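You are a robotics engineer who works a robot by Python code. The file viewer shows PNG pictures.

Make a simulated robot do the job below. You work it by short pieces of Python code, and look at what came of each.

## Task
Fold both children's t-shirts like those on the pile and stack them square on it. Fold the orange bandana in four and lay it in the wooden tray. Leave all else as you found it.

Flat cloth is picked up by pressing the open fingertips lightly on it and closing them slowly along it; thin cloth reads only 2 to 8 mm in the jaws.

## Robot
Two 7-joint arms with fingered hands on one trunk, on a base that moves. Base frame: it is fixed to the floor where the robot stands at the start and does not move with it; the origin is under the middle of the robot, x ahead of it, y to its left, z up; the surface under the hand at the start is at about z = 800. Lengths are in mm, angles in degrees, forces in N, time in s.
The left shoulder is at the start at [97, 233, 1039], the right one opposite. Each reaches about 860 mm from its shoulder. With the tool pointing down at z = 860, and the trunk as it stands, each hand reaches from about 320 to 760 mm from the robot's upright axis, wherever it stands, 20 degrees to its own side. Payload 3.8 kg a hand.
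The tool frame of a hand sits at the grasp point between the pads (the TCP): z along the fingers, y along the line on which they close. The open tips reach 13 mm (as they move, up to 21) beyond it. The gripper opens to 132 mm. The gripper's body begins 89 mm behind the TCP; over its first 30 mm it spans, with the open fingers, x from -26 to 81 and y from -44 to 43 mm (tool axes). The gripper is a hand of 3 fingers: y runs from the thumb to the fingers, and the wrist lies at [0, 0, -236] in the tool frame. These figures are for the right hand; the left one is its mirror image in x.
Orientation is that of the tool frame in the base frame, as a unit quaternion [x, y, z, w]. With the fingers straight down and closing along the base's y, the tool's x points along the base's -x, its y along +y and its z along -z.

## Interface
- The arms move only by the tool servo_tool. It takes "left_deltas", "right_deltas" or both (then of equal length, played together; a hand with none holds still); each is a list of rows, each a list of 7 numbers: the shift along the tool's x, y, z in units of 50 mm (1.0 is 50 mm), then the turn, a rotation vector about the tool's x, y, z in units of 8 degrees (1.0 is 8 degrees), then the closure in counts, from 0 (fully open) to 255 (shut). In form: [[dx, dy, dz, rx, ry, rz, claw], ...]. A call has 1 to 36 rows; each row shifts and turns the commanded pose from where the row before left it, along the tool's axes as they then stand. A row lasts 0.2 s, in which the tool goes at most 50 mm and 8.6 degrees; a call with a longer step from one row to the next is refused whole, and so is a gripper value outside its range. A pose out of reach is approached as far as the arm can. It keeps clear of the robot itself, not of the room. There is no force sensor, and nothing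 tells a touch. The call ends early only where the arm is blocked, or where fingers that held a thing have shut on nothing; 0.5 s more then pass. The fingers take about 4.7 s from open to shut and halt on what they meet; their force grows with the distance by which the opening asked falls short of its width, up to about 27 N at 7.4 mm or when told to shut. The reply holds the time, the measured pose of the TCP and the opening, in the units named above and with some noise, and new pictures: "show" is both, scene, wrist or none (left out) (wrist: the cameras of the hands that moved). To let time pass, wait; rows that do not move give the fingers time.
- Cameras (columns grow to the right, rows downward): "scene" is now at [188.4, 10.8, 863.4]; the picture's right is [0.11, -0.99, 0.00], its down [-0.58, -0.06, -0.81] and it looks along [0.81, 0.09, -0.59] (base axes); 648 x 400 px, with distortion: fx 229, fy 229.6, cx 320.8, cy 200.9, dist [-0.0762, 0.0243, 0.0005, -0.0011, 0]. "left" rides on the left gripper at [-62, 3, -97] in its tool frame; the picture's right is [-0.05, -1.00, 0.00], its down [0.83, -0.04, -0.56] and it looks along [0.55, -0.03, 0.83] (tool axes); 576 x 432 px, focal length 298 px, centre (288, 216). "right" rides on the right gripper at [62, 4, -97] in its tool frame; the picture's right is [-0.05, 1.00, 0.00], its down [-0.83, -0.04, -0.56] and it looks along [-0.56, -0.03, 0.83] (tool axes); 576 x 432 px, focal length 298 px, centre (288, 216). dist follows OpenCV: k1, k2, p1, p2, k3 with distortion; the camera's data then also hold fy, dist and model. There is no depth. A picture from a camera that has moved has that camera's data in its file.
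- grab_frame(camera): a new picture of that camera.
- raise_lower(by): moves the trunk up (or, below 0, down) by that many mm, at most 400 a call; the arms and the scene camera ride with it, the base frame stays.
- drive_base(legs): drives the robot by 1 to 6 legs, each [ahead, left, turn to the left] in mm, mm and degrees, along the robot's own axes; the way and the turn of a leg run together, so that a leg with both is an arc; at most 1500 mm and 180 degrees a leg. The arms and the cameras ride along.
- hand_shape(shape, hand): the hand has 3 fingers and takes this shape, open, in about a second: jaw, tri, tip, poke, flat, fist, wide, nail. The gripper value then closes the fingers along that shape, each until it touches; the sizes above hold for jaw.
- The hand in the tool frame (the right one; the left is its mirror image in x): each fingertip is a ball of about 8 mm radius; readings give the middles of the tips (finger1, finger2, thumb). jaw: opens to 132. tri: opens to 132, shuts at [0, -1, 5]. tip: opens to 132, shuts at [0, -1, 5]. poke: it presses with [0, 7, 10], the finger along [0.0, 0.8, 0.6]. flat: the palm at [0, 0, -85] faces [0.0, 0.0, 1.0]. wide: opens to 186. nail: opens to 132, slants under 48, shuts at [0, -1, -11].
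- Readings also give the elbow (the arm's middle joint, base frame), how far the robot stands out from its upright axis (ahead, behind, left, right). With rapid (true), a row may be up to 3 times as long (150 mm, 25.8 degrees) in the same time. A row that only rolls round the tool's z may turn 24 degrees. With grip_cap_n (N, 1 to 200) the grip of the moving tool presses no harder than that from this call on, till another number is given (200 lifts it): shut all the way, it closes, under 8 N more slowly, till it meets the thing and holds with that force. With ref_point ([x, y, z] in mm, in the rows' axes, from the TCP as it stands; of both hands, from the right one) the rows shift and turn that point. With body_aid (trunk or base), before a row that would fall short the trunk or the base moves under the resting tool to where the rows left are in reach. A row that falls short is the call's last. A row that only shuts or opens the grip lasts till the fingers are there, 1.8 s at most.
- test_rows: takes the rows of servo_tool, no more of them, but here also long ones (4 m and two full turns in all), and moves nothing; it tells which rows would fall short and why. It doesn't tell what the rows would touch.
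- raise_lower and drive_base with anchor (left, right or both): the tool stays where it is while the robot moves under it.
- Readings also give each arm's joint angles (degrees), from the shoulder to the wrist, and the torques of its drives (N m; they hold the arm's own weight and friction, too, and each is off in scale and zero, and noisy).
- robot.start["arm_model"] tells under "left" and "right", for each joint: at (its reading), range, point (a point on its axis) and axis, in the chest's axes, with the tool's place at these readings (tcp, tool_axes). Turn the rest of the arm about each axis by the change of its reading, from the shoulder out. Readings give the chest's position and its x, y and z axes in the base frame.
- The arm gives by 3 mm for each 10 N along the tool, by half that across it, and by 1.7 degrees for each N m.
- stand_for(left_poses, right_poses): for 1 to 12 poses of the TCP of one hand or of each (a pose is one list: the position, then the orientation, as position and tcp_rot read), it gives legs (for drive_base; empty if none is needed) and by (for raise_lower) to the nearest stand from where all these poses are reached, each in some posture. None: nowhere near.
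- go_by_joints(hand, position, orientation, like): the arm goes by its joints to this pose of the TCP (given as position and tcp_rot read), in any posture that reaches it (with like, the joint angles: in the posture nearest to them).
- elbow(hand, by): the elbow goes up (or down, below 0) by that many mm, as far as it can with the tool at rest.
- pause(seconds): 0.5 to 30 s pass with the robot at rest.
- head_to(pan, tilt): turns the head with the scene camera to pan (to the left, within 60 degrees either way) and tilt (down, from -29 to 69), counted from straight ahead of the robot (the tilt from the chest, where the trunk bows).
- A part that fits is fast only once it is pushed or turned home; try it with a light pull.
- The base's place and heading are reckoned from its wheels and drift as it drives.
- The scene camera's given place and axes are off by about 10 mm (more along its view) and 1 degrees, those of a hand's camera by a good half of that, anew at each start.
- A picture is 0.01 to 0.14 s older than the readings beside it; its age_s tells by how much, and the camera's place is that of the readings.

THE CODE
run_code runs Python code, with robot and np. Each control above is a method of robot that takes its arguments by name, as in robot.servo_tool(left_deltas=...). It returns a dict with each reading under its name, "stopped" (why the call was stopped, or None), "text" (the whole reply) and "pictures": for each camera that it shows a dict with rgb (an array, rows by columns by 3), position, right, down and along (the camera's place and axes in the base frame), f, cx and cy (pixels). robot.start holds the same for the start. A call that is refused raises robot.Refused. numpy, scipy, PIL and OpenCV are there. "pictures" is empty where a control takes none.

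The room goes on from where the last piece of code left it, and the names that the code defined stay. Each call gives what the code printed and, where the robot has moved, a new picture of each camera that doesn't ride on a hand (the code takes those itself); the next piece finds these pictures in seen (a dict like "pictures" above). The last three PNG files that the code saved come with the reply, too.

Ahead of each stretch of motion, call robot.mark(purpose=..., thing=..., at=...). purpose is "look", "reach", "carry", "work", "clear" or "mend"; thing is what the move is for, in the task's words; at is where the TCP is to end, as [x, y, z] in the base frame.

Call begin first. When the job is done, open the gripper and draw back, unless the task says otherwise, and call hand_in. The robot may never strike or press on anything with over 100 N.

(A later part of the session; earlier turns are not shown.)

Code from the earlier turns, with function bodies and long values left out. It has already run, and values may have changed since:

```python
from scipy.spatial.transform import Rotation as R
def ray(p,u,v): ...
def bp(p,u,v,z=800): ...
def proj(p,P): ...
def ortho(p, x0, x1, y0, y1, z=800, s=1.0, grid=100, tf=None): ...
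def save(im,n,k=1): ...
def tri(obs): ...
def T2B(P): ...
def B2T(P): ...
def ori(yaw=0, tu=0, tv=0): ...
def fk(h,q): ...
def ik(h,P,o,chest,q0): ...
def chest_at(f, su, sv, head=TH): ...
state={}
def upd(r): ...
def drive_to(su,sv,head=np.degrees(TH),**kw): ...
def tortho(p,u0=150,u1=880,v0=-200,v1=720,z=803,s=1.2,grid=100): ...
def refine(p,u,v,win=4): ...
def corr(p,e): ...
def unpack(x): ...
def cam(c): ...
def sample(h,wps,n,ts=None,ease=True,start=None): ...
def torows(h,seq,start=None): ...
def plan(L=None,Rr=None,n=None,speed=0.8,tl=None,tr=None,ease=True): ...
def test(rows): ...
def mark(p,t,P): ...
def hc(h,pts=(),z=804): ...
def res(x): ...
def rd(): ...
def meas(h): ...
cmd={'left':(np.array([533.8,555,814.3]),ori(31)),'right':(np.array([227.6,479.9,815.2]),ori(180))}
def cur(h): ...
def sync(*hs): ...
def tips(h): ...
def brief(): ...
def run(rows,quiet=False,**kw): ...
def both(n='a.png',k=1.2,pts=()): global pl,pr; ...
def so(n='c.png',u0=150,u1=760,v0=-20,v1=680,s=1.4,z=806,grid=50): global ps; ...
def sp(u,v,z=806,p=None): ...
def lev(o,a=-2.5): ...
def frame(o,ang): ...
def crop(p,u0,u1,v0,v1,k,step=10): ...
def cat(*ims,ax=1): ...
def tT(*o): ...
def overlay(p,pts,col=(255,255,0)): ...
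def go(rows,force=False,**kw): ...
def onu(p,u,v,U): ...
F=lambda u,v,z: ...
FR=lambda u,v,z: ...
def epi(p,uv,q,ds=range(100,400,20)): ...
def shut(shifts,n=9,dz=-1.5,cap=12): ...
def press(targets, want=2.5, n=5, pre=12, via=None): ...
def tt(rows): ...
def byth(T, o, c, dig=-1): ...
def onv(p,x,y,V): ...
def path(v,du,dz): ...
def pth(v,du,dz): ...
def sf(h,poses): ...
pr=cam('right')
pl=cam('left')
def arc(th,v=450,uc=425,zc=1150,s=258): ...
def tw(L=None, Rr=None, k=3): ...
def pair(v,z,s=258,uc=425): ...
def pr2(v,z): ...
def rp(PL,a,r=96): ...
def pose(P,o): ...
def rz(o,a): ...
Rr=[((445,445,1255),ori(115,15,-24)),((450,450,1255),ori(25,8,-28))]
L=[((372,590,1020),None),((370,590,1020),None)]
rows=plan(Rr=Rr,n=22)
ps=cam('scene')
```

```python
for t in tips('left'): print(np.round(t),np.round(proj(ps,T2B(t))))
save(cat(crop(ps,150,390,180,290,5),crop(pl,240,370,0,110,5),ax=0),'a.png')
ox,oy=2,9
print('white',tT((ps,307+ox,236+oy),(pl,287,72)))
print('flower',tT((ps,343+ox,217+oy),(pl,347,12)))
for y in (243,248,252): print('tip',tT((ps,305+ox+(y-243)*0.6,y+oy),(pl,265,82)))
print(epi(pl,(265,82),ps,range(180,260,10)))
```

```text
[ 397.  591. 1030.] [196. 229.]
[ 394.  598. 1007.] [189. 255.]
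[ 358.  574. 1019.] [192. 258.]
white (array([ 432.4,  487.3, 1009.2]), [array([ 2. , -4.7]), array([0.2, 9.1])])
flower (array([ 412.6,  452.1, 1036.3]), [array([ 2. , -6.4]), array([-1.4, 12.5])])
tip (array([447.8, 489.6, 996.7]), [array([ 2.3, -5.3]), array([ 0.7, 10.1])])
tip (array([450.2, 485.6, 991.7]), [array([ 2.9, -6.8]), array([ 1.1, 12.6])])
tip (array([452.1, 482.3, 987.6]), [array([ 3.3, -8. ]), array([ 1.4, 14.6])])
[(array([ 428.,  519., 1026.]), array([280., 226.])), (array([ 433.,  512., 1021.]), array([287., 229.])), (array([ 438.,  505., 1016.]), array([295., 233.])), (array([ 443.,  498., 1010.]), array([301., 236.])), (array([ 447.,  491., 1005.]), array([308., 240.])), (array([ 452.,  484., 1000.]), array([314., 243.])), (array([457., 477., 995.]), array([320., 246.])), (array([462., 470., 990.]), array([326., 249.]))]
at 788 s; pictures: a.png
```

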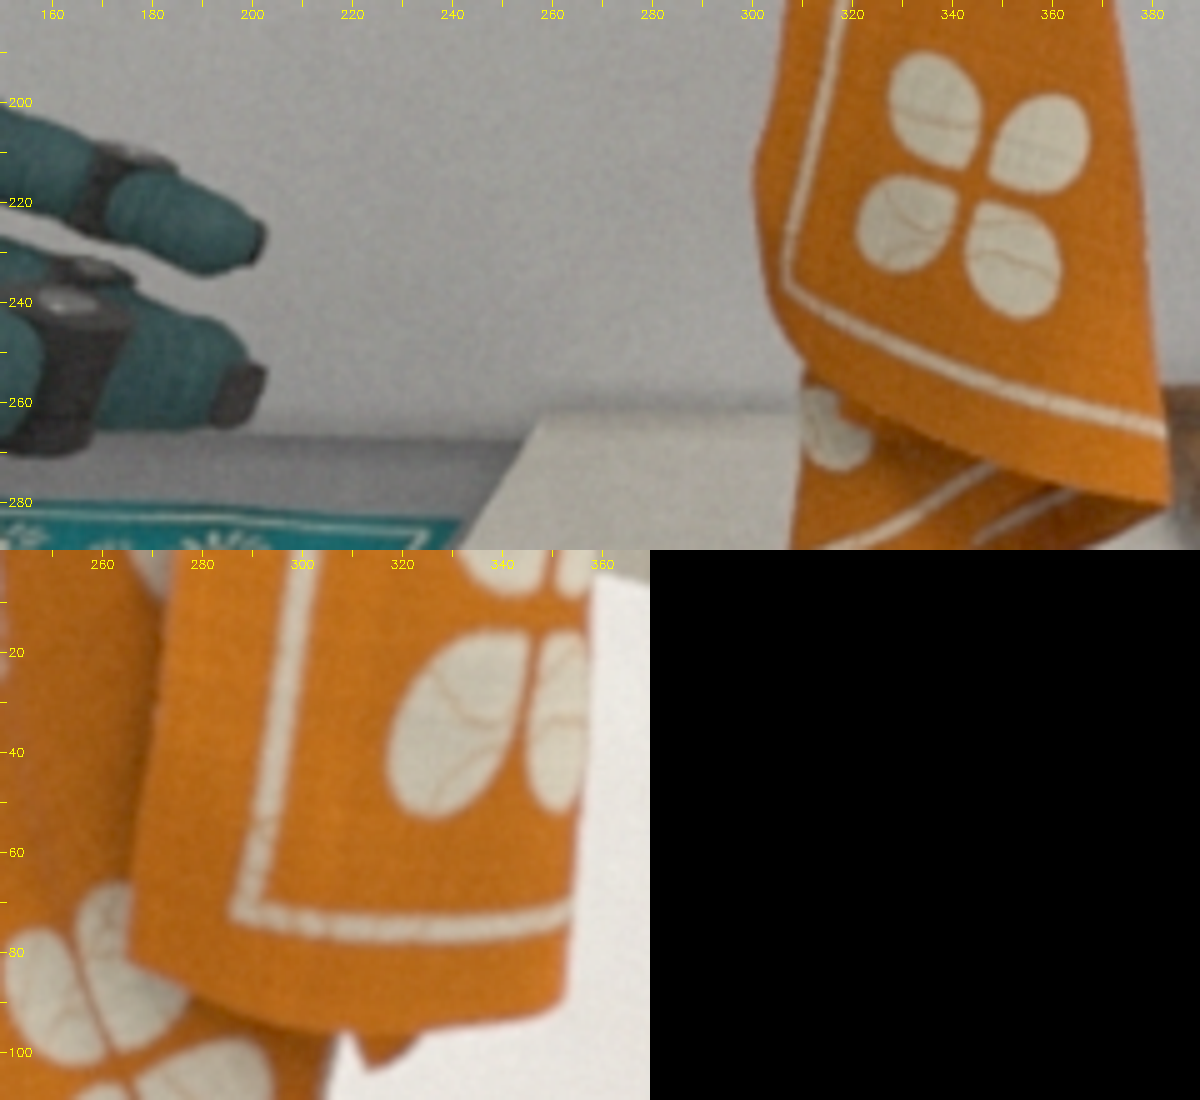

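```python
oL=ori(90,-70,0)
mark('reach','orange bandana',(438,535,1030))
L=[((400,595,1035),ori(0,-68,-10)),((438,538,1030),oL,195)]
L=[((390,595,1028),rz(ori(-90,-68,0),22)*R.from_euler('z',-60,degrees=True)),((412,580,1034),rz(ori(-90,-69,0),10)*R.from_euler('z',-120,degrees=True)),((438,538,1030),oL,195)]
print([np.round(B2T(w[1].apply([0,1,0])),2) for w in L])
rows=plan(L=L,speed=1.1);print(len(rows['left']),tt(rows))
go(rows)
both('a.png');ps=cam('scene');save(cat(crop(ps,240,400,160,330,4),crop(pl,180,400,60,300,3)),'b.png')
```

```text
[array([ 0.3,  0.5, -0.8]), array([-0.6,  0.2, -0.8]), array([-1.,  0., -0.])]
27 OK
left [ 437.3  537.  1030.4] off [-0.7 -1.   0.4] 0.1 gap 28.5 q [ 106.   72. -113.  107.   18.   38.  -27.]
right [ 451.1  450.6 1256.1] off [1.1 0.6 1.1] 0.3 gap 0.6 q [132.  54. -72. 100. -78.  88. 143.]
base [ -9. 479.] -20.8 stopped None t 794.2
at 794 s; pictures: scene, a.png, b.png
```

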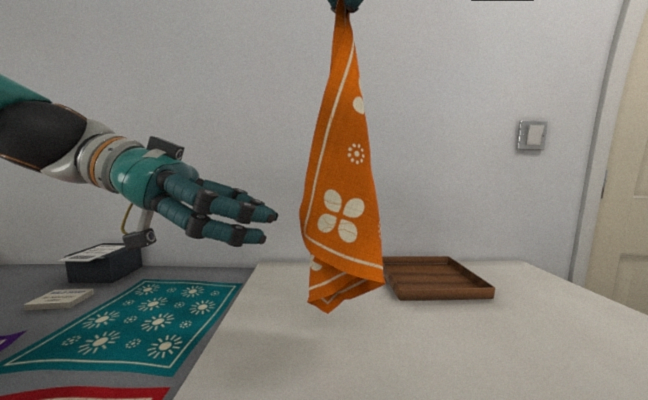

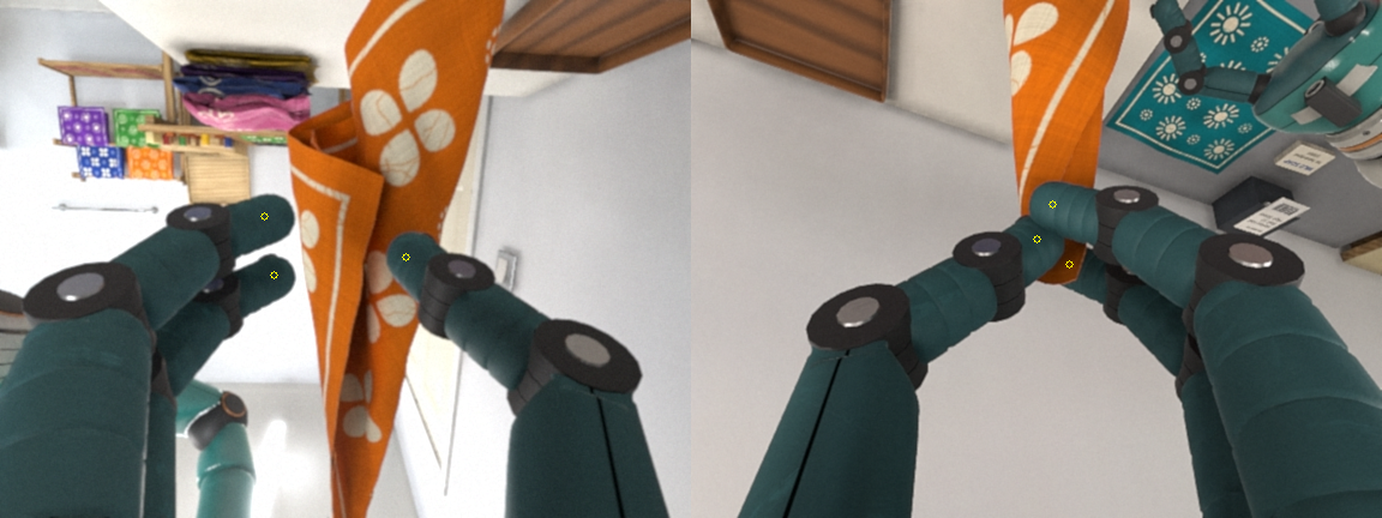

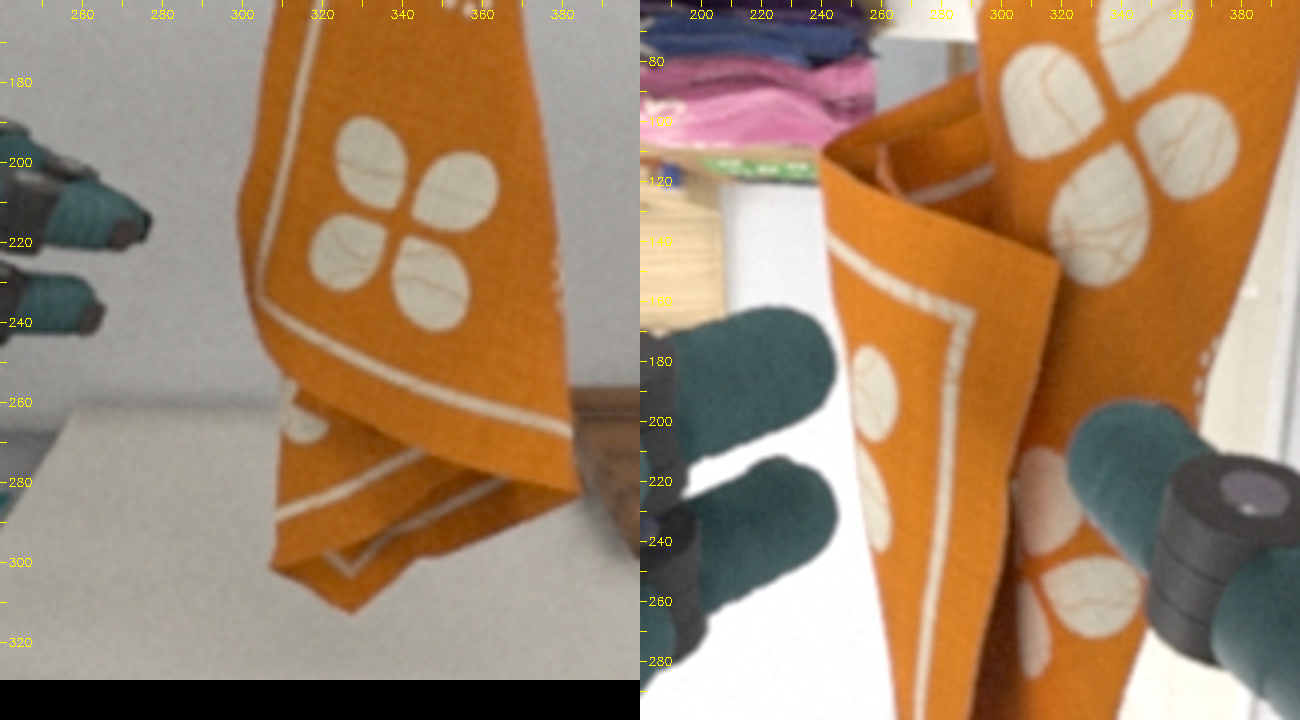

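```python
for t in tips('left'): print(np.round(t),np.round(proj(ps,T2B(t))))
ox,oy=2,3
print('white',tT((ps,304+ox,234+oy),(pl,289,164)))
print('tip',epi(pl,(319,147),ps,range(140,190,8)))
print('panel flower',epi(pl,(340,103),ps,range(150,230,10)))
print('petal',epi(pl,(333,132),ps,range(150,230,10)))
```

```text
[ 413.  536. 1017.] [261. 237.]
[ 415.  527. 1039.] [269. 215.]
[ 461.  534. 1029.] [272. 215.]
white (array([ 440.4,  493.2, 1010.8]), [array([-0.1, -1.2]), array([-0.6, -2.3])])
tip [(array([ 453.,  514., 1002.]), array([289., 239.])), (array([ 454.,  506., 1002.]), array([296., 239.])), (array([ 455.,  498., 1003.]), array([303., 239.])), (array([ 456.,  490., 1003.]), array([309., 239.])), (array([ 457.,  482., 1003.]), array([316., 238.])), (array([ 458.,  474., 1003.]), array([323., 238.])), (array([ 459.,  466., 1003.]), array([330., 238.]))]
panel flower [(array([463., 506., 982.]), array([296., 253.])), (array([465., 497., 981.]), array([304., 254.])), (array([466., 487., 979.]), array([312., 254.])), (array([468., 477., 978.]), array([320., 255.])), (array([470., 467., 977.]), array([328., 255.])), (array([472., 458., 975.]), array([335., 256.])), (array([473., 448., 974.]), array([343., 256.])), (array([475., 438., 973.]), array([350., 257.]))]
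petal [(array([461., 505., 995.]), array([297., 244.])), (array([462., 495., 995.]), array([305., 243.])), (array([464., 485., 994.]), array([314., 243.])), (array([466., 475., 994.]), array([322., 243.])), (array([467., 465., 993.]), array([330., 243.])), (array([469., 456., 993.]), array([337., 243.])), (array([471., 446., 992.]), array([345., 243.])), (array([472., 436., 992.]), array([353., 243.]))]
at 794 s; pictures: none, as the robot has not moved
```

```python
mark('reach','orange bandana',(443,486,1018))
go(plan(L=[((444,510,1022),None,190),((443,486,1018),None,192)],n=6),quiet=True)
both('a.png');ps=cam('scene');save(cat(crop(ps,240,400,160,330,4),crop(pl,180,400,60,300,3)),'b.png');brief()
```

```text
left [ 442.3  484.9 1018.4] off [-0.7 -1.1  0.4] 0.2 gap 32.1 q [ 105.   65. -110.  106.   22.   31.  -29.]
right [ 451.1  450.2 1255.9] off [1.1 0.2 0.9] 0.3 gap 0.6 q [132.  54. -72. 100. -78.  88. 143.]
base [ -9. 479.] -20.8 stopped None t 795.9
at 797 s; pictures: scene, a.png, b.png
```

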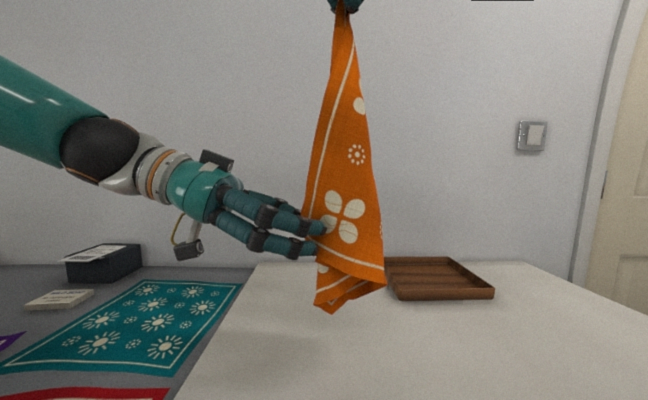

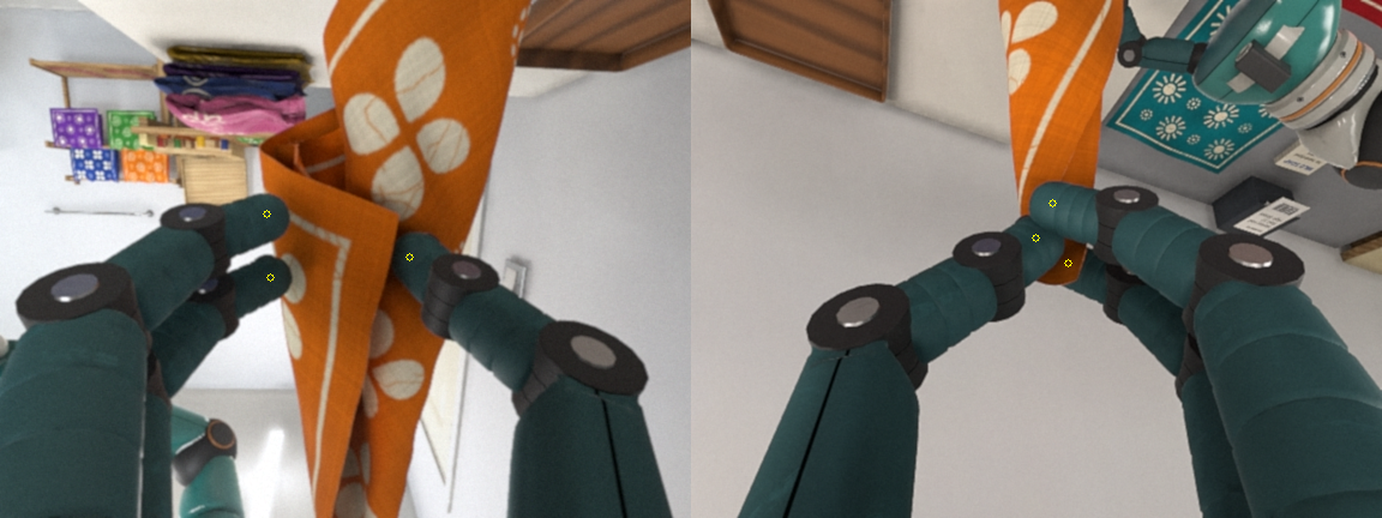

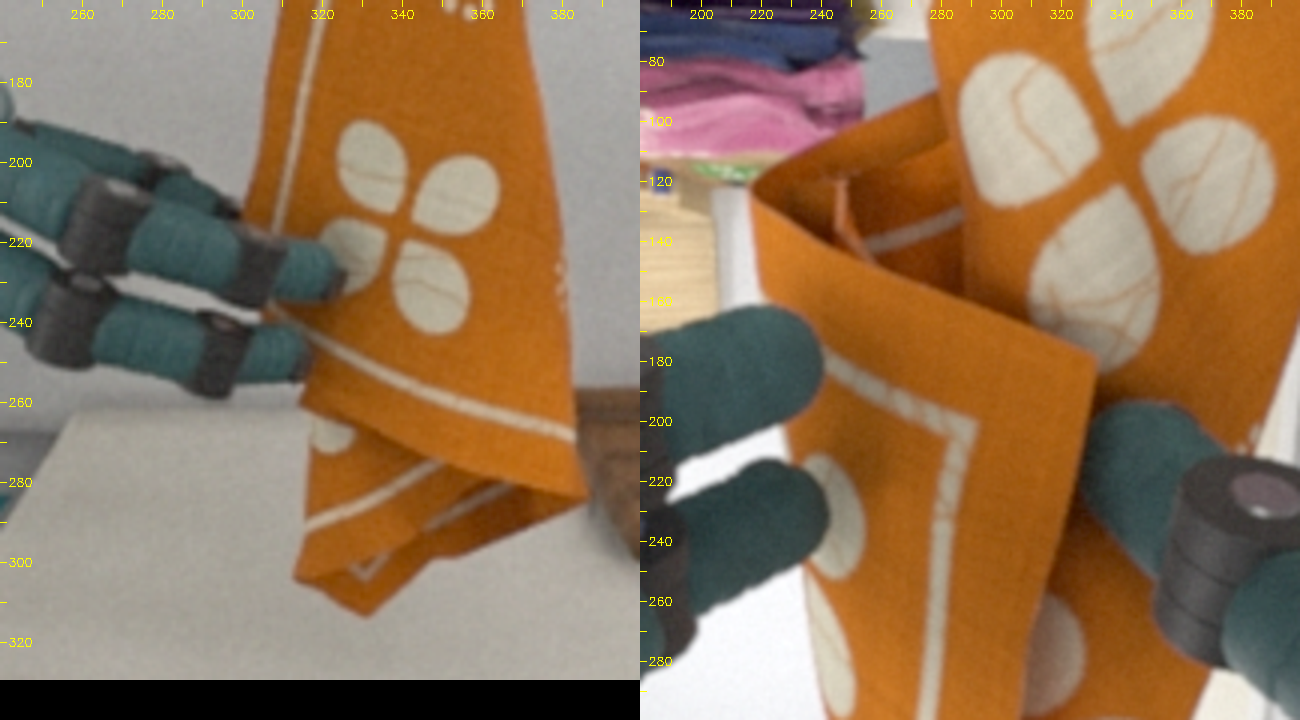

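```python
go(plan(L=[((443,482,1017),None,198),((440,482,1017),None,228)],n=5,tl=[.3,1],ease=False),quiet=True,grip_cap_n=15)
both('a.png');ps=cam('scene');save(cat(crop(ps,240,400,160,330,4),crop(pl,180,400,60,300,3)),'b.png');brief()
```

```text
left [ 439.7  480.7 1017.4] off [-0.3 -1.3  0.4] 0.2 gap 8.7 q [ 104.   64. -110.  107.   22.   30.  -30.]
right [ 451.1  450.5 1256. ] off [1.1 0.5 1. ] 0.3 gap 0.6 q [132.  54. -72. 100. -78.  88. 143.]
base [ -9. 479.] -20.8 stopped None t 798.3
at 799 s; pictures: scene, a.png, b.png
```

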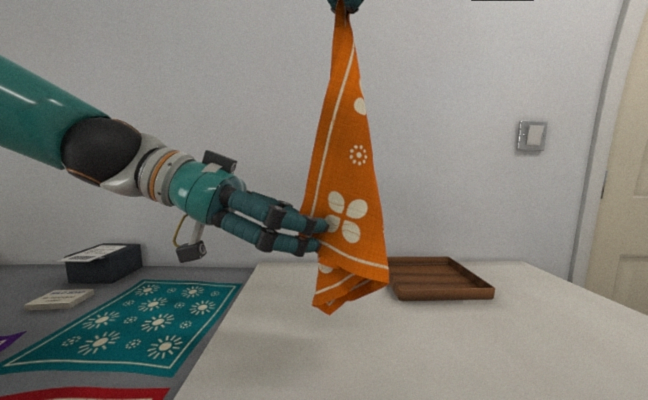

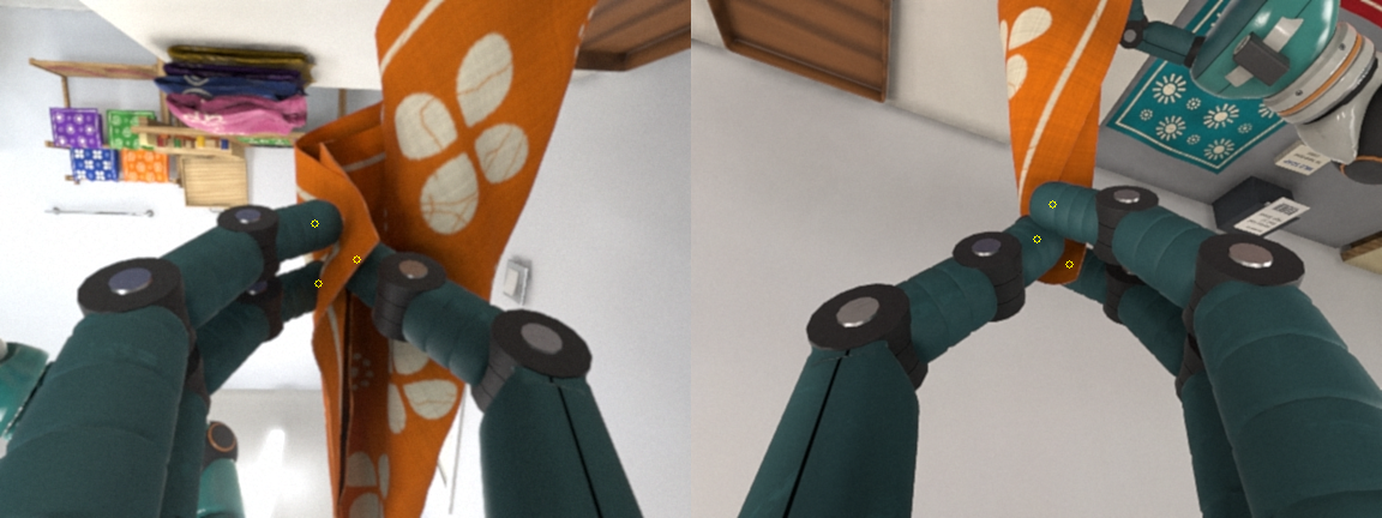

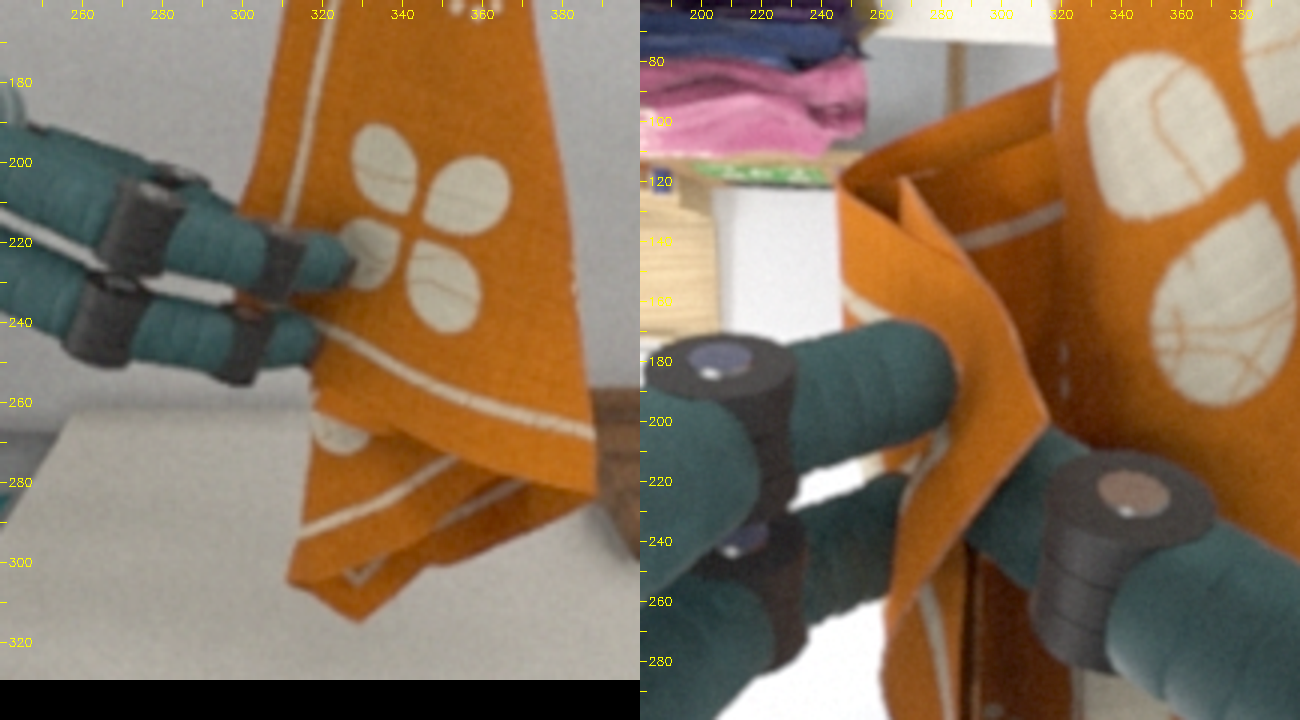

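```python
go(plan(L=[((440,485,1017),None,255)],n=4,ease=False),quiet=True,grip_cap_n=15)
print(state['left_finger_gap'])
L=[((435,560,1060),ori(90,-55,-5)),((435,595,1150),ori(90,-22,-12))]
Rr=[((448,410,1245),ori(25,14,-24)),((440,350,1170),ori(25,20,-18))]
mark('work','orange bandana',L[-1][0])
rows=plan(L=L,Rr=Rr,tl=[.5,1],tr=[.5,1],n=14)
go(rows)
both('a.png');ps=cam('scene');save(crop(ps,170,500,30,380,3),'b.png')
```

```text
4.2
left [ 434.7  593.  1150.7] off [-0.3 -2.   0.7] 0.4 gap 2.7 q [ 160.   66. -137.  111.  -34.   46.   39.]
right [ 440.9  350.4 1171.4] off [0.9 0.4 1.4] 0.5 gap 0.6 q [112.  76. -68. 113. -71.  75. 131.]
base [ -9. 479.] -20.8 stopped None t 806.2
at 807 s; pictures: scene, a.png, b.png
```

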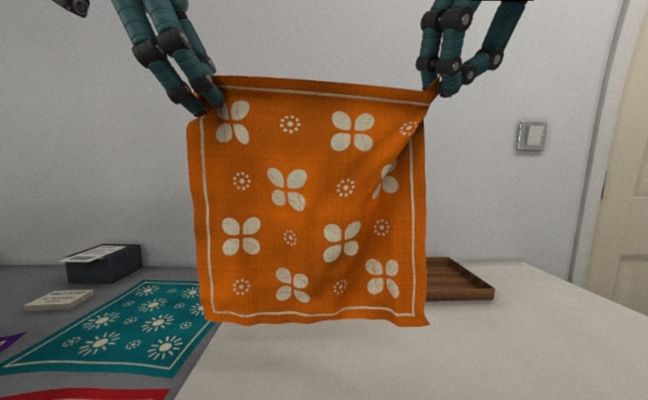

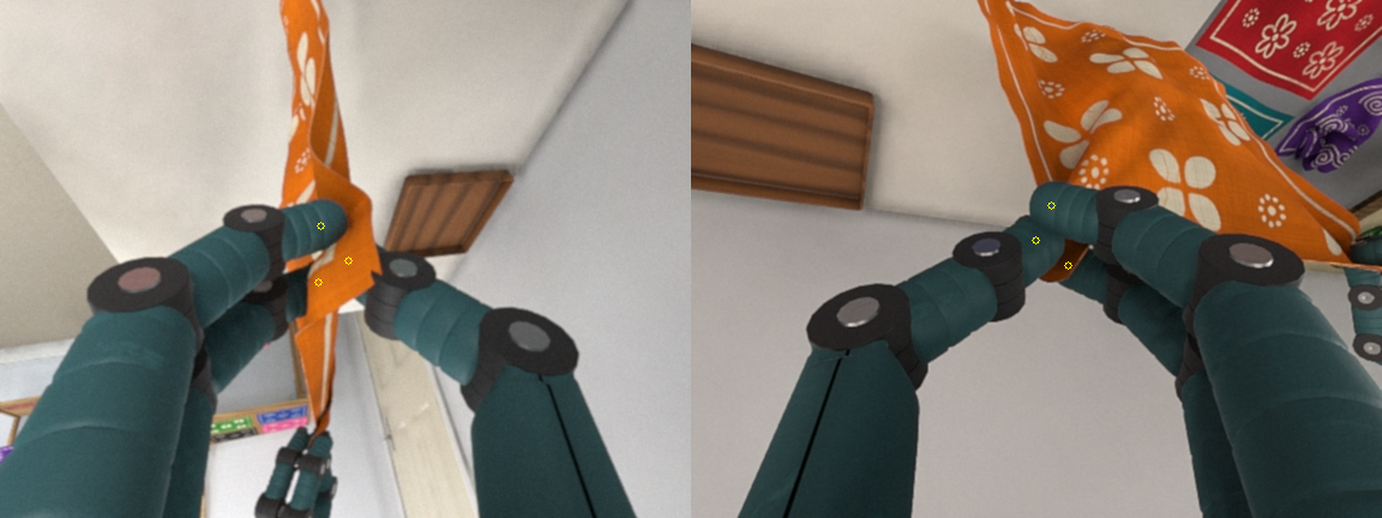

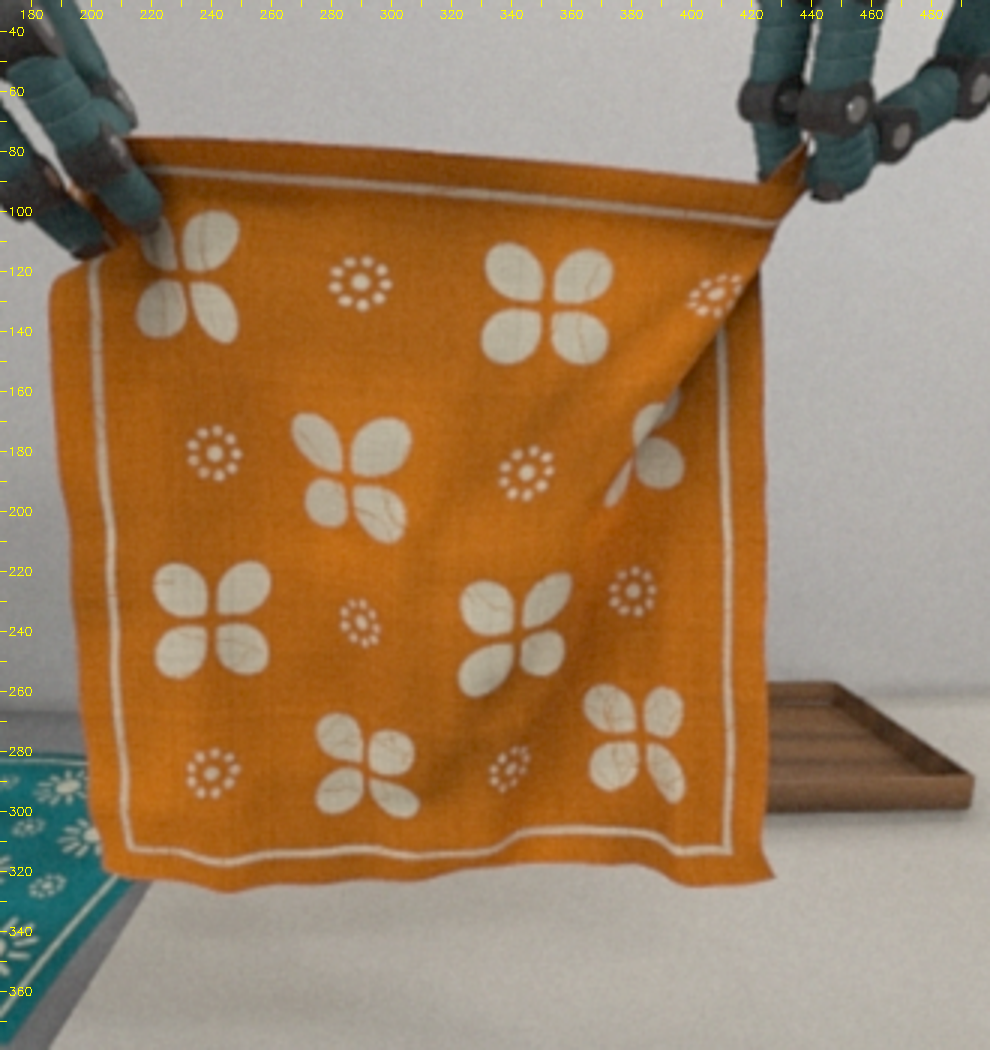

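```python
def rp2(PL,a,r=240): return np.array(PL)+[0,-r*np.cos(np.radians(a)),-r*np.sin(np.radians(a))]
PLs=[(435,560,1230),(435,525,1262)]
for oL in (ori(90,8,-12),ori(90,0,-15),ori(90,-5,-22)):
    L=[(PLs[0],ori(90,-10,-12)),(PLs[1],oL)]
    Rr=[(rp2(PLs[0],35),ori(50,42,-10)),(rp2(PLs[1],74),ori(90,68,0))]
    rows=plan(L=L,Rr=Rr,tl=[.5,1],tr=[.5,1],speed=1.0);r=tt(rows);print(len(rows['left']),r)
    if r=='OK': break
mark('mend','orange bandana',Rr[-1][0])
go(rows,quiet=True)
P=cmd['right'][0]
go(plan(Rr=[(P+[0,-3,0],None,205),((435,425,1020),ori(90,70,0),195)],n=9,tr=[.55,1],ease=False))
both('a.png');ps=cam('scene');save(cat(crop(ps,240,440,0,380,3),crop(pr,170,420,0,380,3)),'b.png')
```

```text
14 OK
left [ 434.4  523.5 1261.9] off [-0.6 -1.5 -0.1] 0.2 gap 2.7 q [ 155.   42. -110.   80.  -48.   91.   57.]
right [ 436.4  425.2 1021.2] off [1.4 0.2 1.2] 0.2 gap 29.7 q [ 58.  65. -48. 107. -45.  45.  25.]
base [ -9. 479.] -20.8 stopped None t 816.0
at 817 s; pictures: scene, a.png, b.png
```

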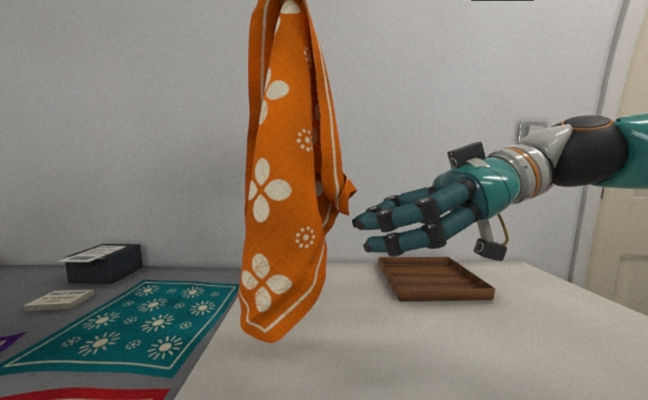

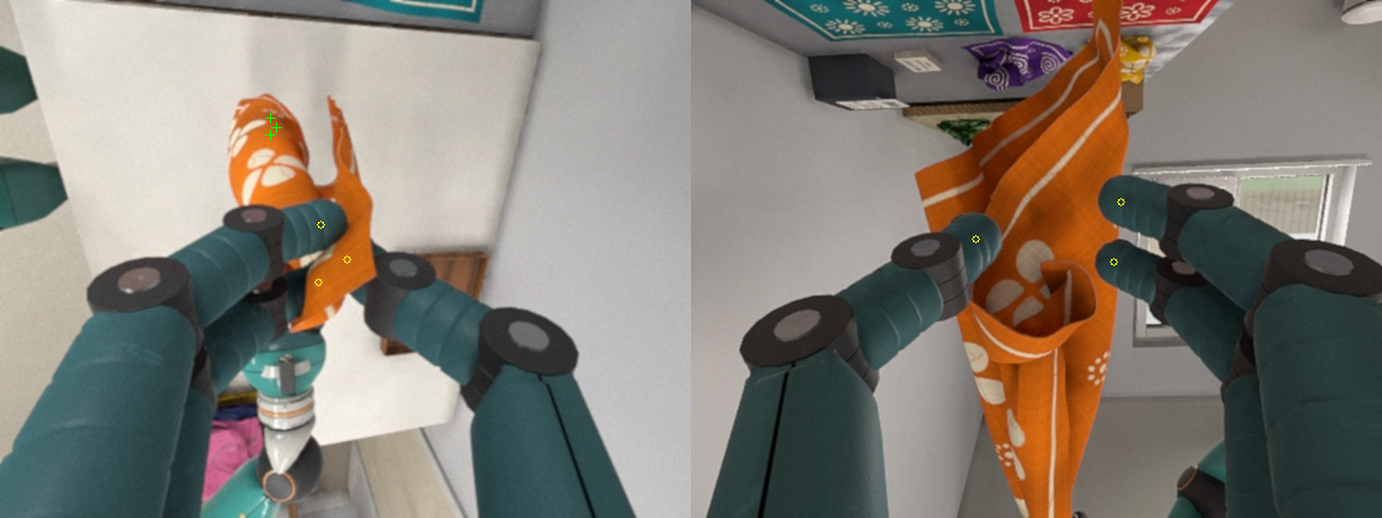

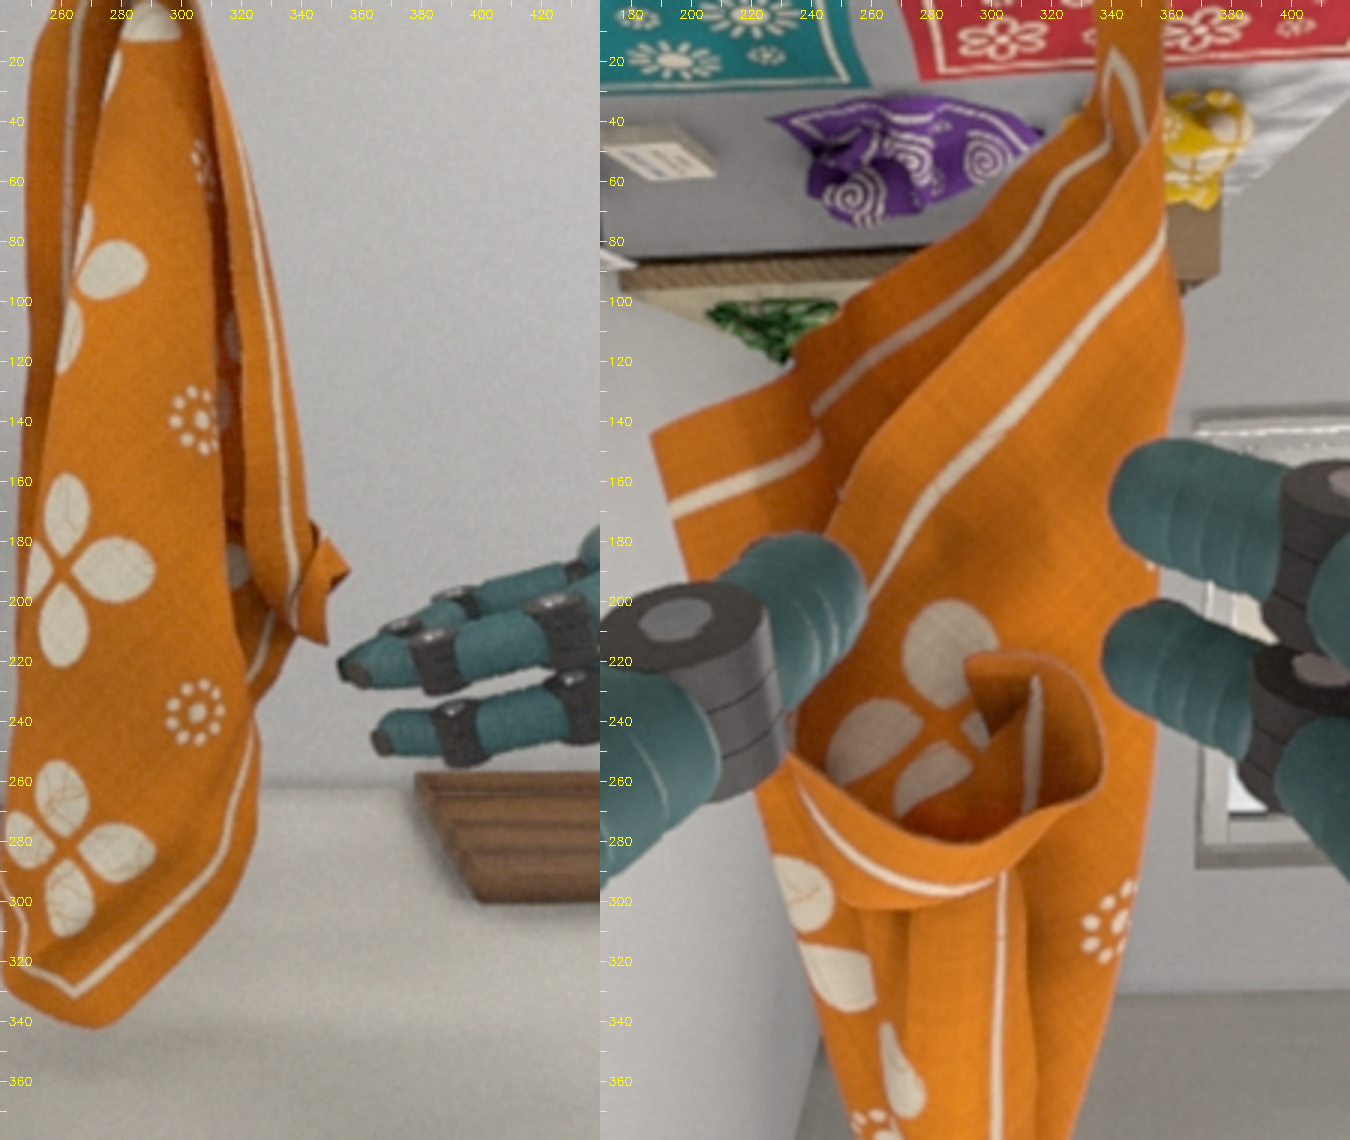

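```python
upd(robot.pause(seconds=1.0))
both('a.png');ps=cam('scene');save(cat(crop(ps,305,375,140,250,9),crop(pr,220,360,190,340,6)),'b.png')
```

```text
at 819 s; pictures: scene, a.png, b.png
```

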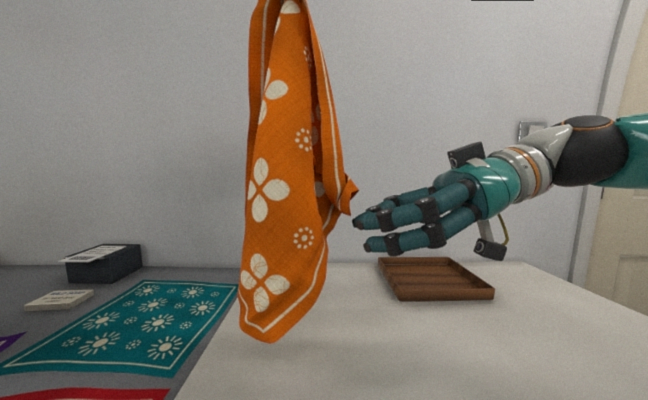

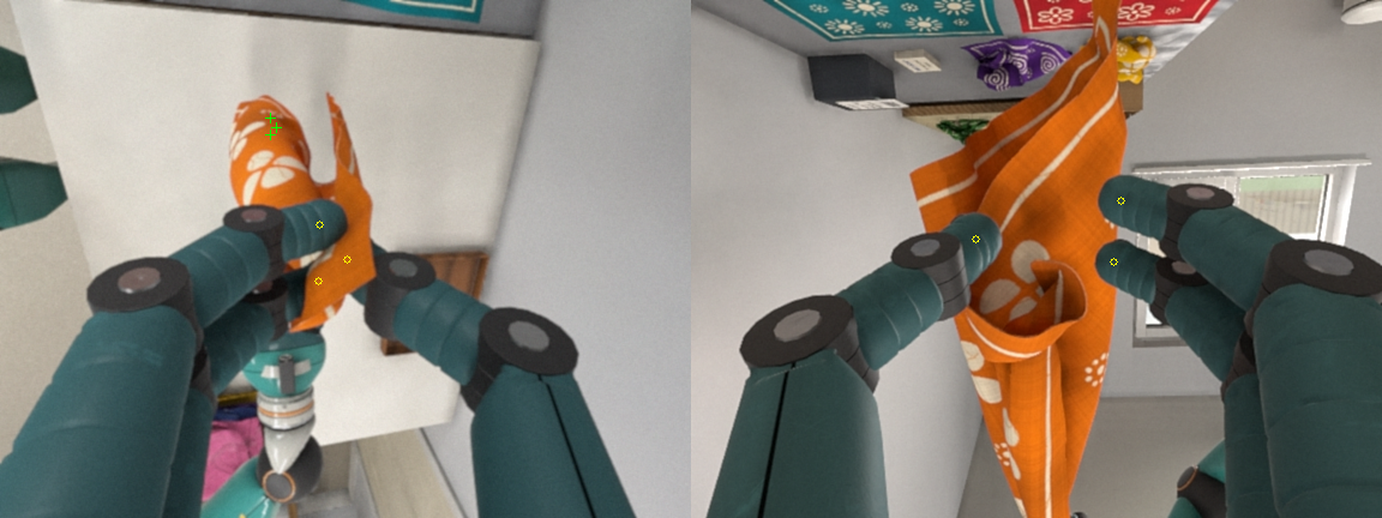

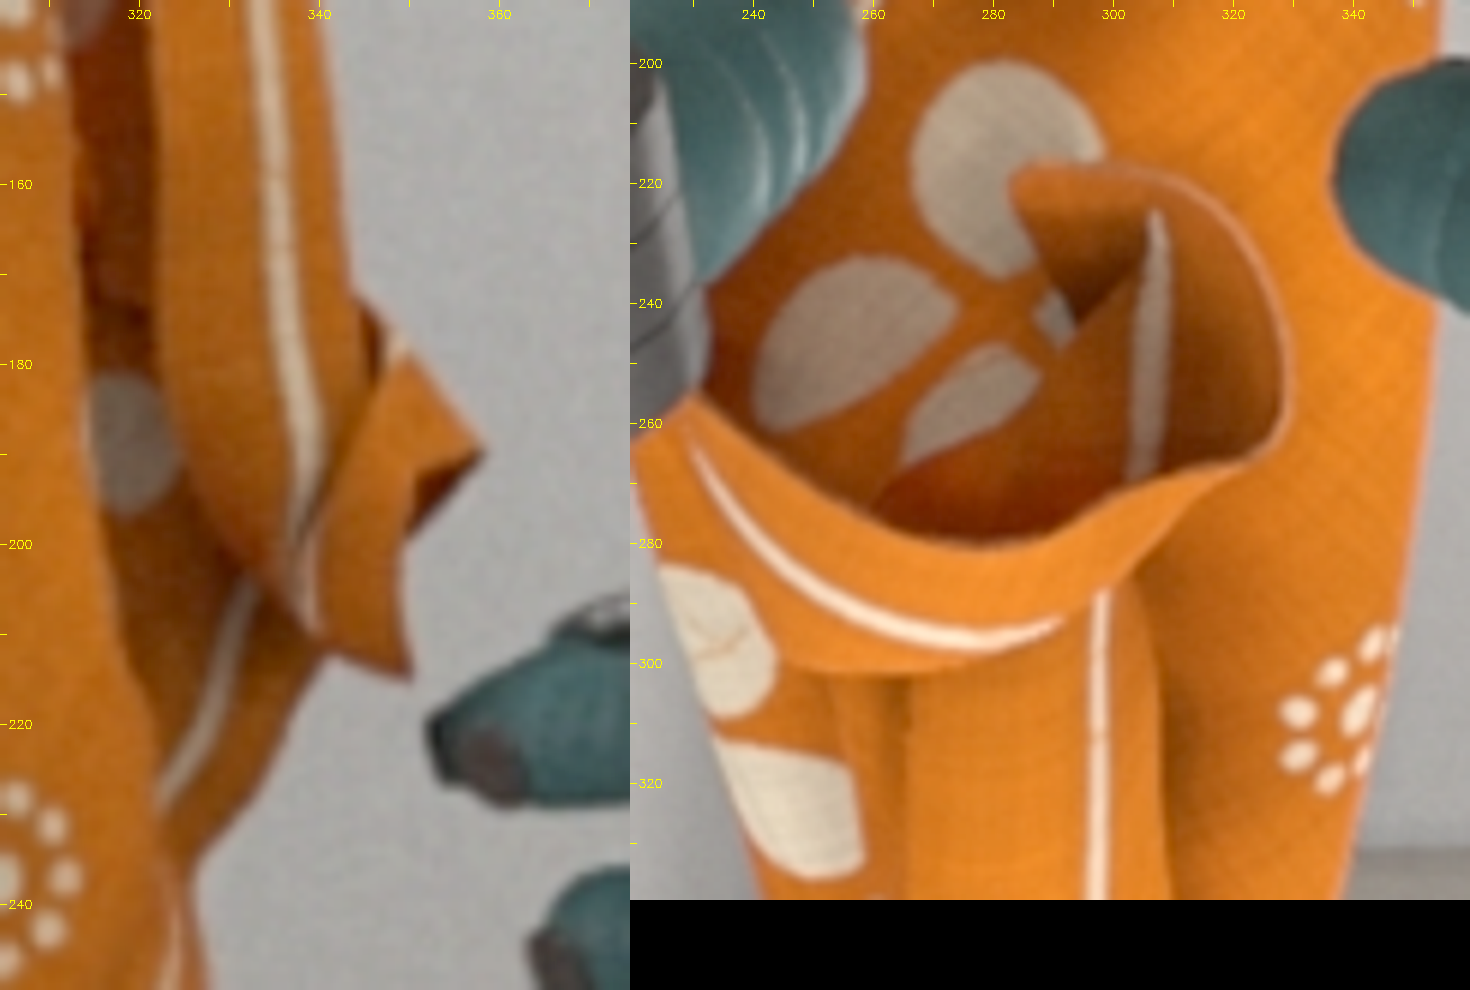

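```python
for t in tips('right'): print(np.round(t),np.round(proj(ps,T2B(t))))
for nm,a,b in [('white bottom',(339,210),(307,225)),('tip',(350,215),(283,219)),('tip2',(350,215),(305,217)),('rim white',(348,178),(285,296)),('hem',(358,190),(285,280)),('line',(336,170),(298,320)),('line2',(333,130),(296,370))]:
    print(nm,tT((ps,a[0]+1,a[1]+4),(pr,*b)))
for z_px in (320,360): 
    for x in (236,255,266,298,308): 
        print(z_px,x,onv(pr,x,z_px,465))
```

```text
[ 413.  426. 1009.] [372. 248.]
[ 414.  434. 1031.] [365. 226.]
[ 461.  430. 1020.] [360. 225.]
white bottom (array([ 432. ,  456.9, 1039.1]), [array([ 0. , -0.1]), array([ 0. , -0.3])])
tip (array([ 443.1,  443.4, 1031.8]), [array([ 0.1, -0.5]), array([ 0.2, -1.3])])
tip2 (array([ 433.3,  445.1, 1032.7]), [array([-0.1,  0.5]), array([-0.2,  1.3])])
rim white (array([ 443.8,  446.4, 1072.1]), [array([ 0.2, -0.3]), array([-0. , -0.8])])
hem (array([ 443. ,  435.6, 1058.8]), [array([-0. ,  0.1]), array([-0. ,  0.3])])
line (array([ 438. ,  456.9, 1085.5]), [array([ 3.3, -4.9]), array([ -0.6, -12. ])])
line2 (array([ 440.4,  461.5, 1124.3]), [array([ 2.2, -2.6]), array([-1. , -6.6])])
320 236 [ 473.8  465.  1097.4]
320 255 [ 462.8  465.  1097.6]
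320 266 [ 456.4  465.  1097.7]
320 298 [ 437.9  465.  1098. ]
320 308 [ 432.2  465.  1098.1]
360 236 [ 475.8  465.  1124.4]
360 255 [ 464.4  465.  1124.6]
360 266 [ 457.8  465.  1124.7]
360 298 [ 438.6  465.  1124.9]
360 308 [ 432.6  465.  1124.9]
at 819 s; pictures: none, as the robot has not moved
```

```python
mark('mend','orange bandana',(447,474,1022))
go(plan(Rr=[((444,415,1070),None,192),((447,435,1106),None,190),((447,470,1103),None,195)],n=8),quiet=True)
p1=cam('right');s1=cam('scene')
go(plan(Rr=[((447,471,1100),None,232),((447,473,1060),None,234),((447,475,1022),None,234)],n=11,tr=[.35,.68,1],ease=False),quiet=True)
both('a.png');ps=cam('scene');save(cat(crop(s1,280,400,100,280,4),crop(ps,280,400,100,280,4),crop(pr,200,380,100,340,3)),'b.png');brief()
```

```text
left [ 434.4  523.5 1262. ] off [-0.6 -1.5 -0. ] 0.2 gap 2.7 q [ 155.   42. -110.   80.  -48.   91.   57.]
right [ 448.1  475.3 1023.6] off [1.1 0.3 1.6] 0.3 gap 11.1 q [ 64.  58. -52. 104. -50.  41.  31.]
base [ -9. 479.] -20.8 stopped None t 823.8
at 824 s; pictures: scene, a.png, b.png
```

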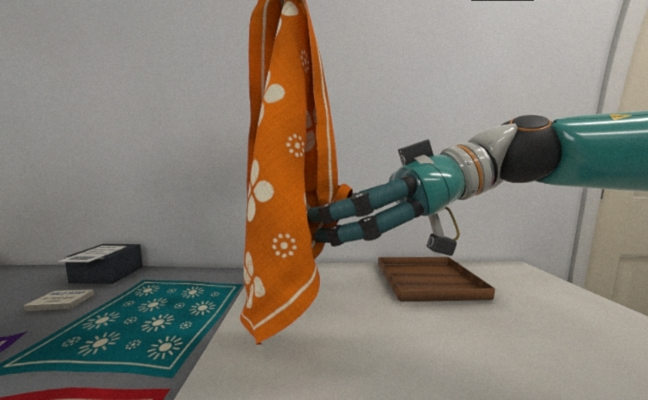

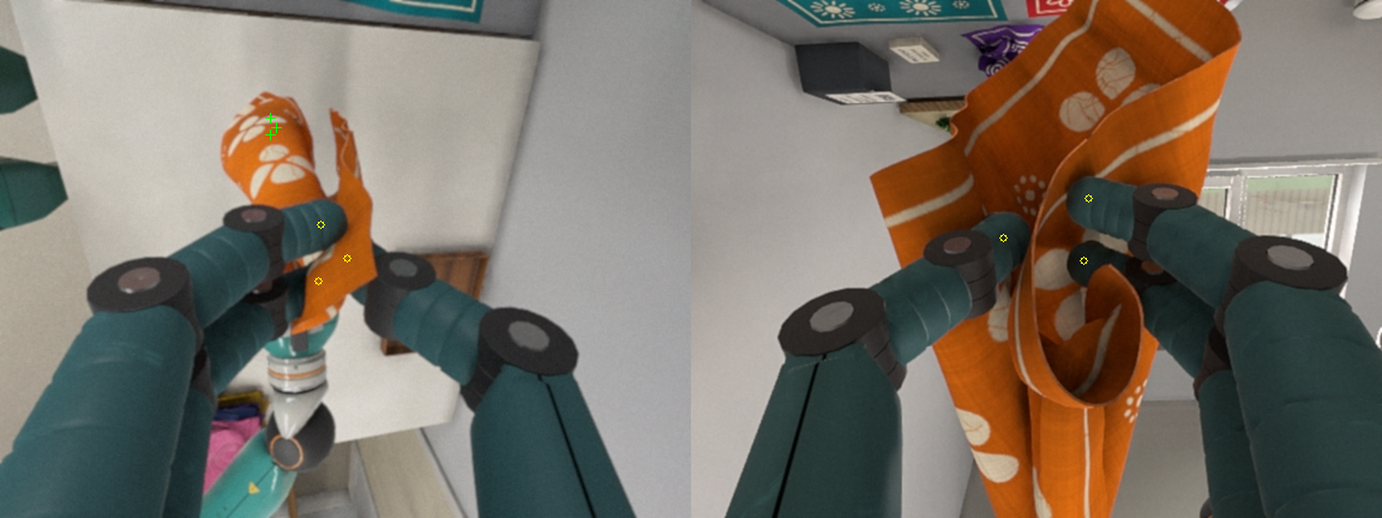

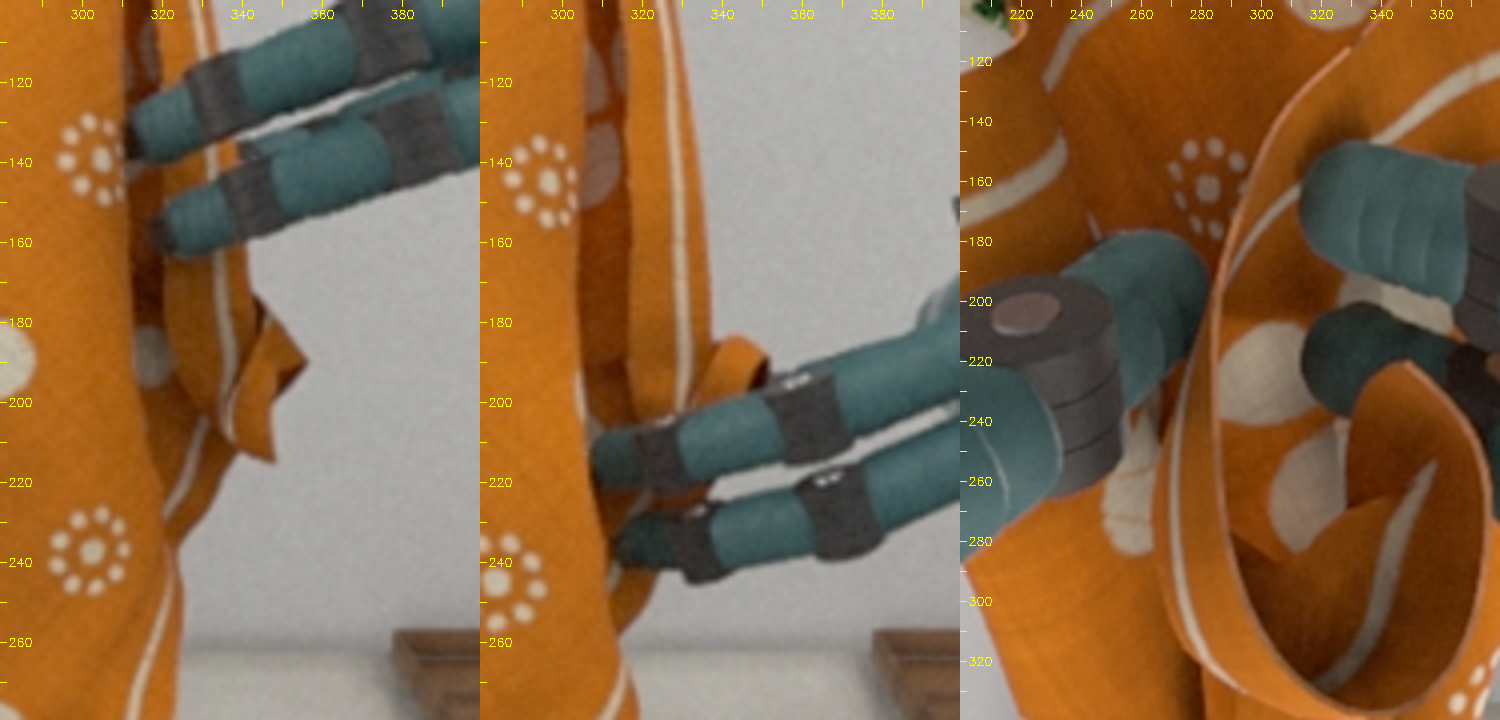

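```python
mark('mend','orange bandana',(452,465,995))
go(plan(Rr=[((450,478,1026),None,255)],n=4,ease=False),quiet=True,grip_cap_n=8)
print(state['right_finger_gap'])
go(plan(Rr=[((455,470,998),None,255)],n=5),quiet=True)
both('a.png');ps=cam('scene');save(cat(crop(ps,270,400,120,310,5),crop(pr,200,400,100,400,3)),'b.png');brief()
```

```text
5.4
left [ 434.5  523.6 1261.5] off [-0.5 -1.4 -0.5] 0.4 gap 2.7 q [ 155.   42. -110.   80.  -48.   91.   57.]
right [455.4 470.4 999.1] off [0.4 0.4 1.1] 0.2 gap 4.2 q [ 62.  56. -52. 101. -50.  42.  27.]
base [ -9. 479.] -20.8 stopped None t 827.1
at 828 s; pictures: scene, a.png, b.png
```

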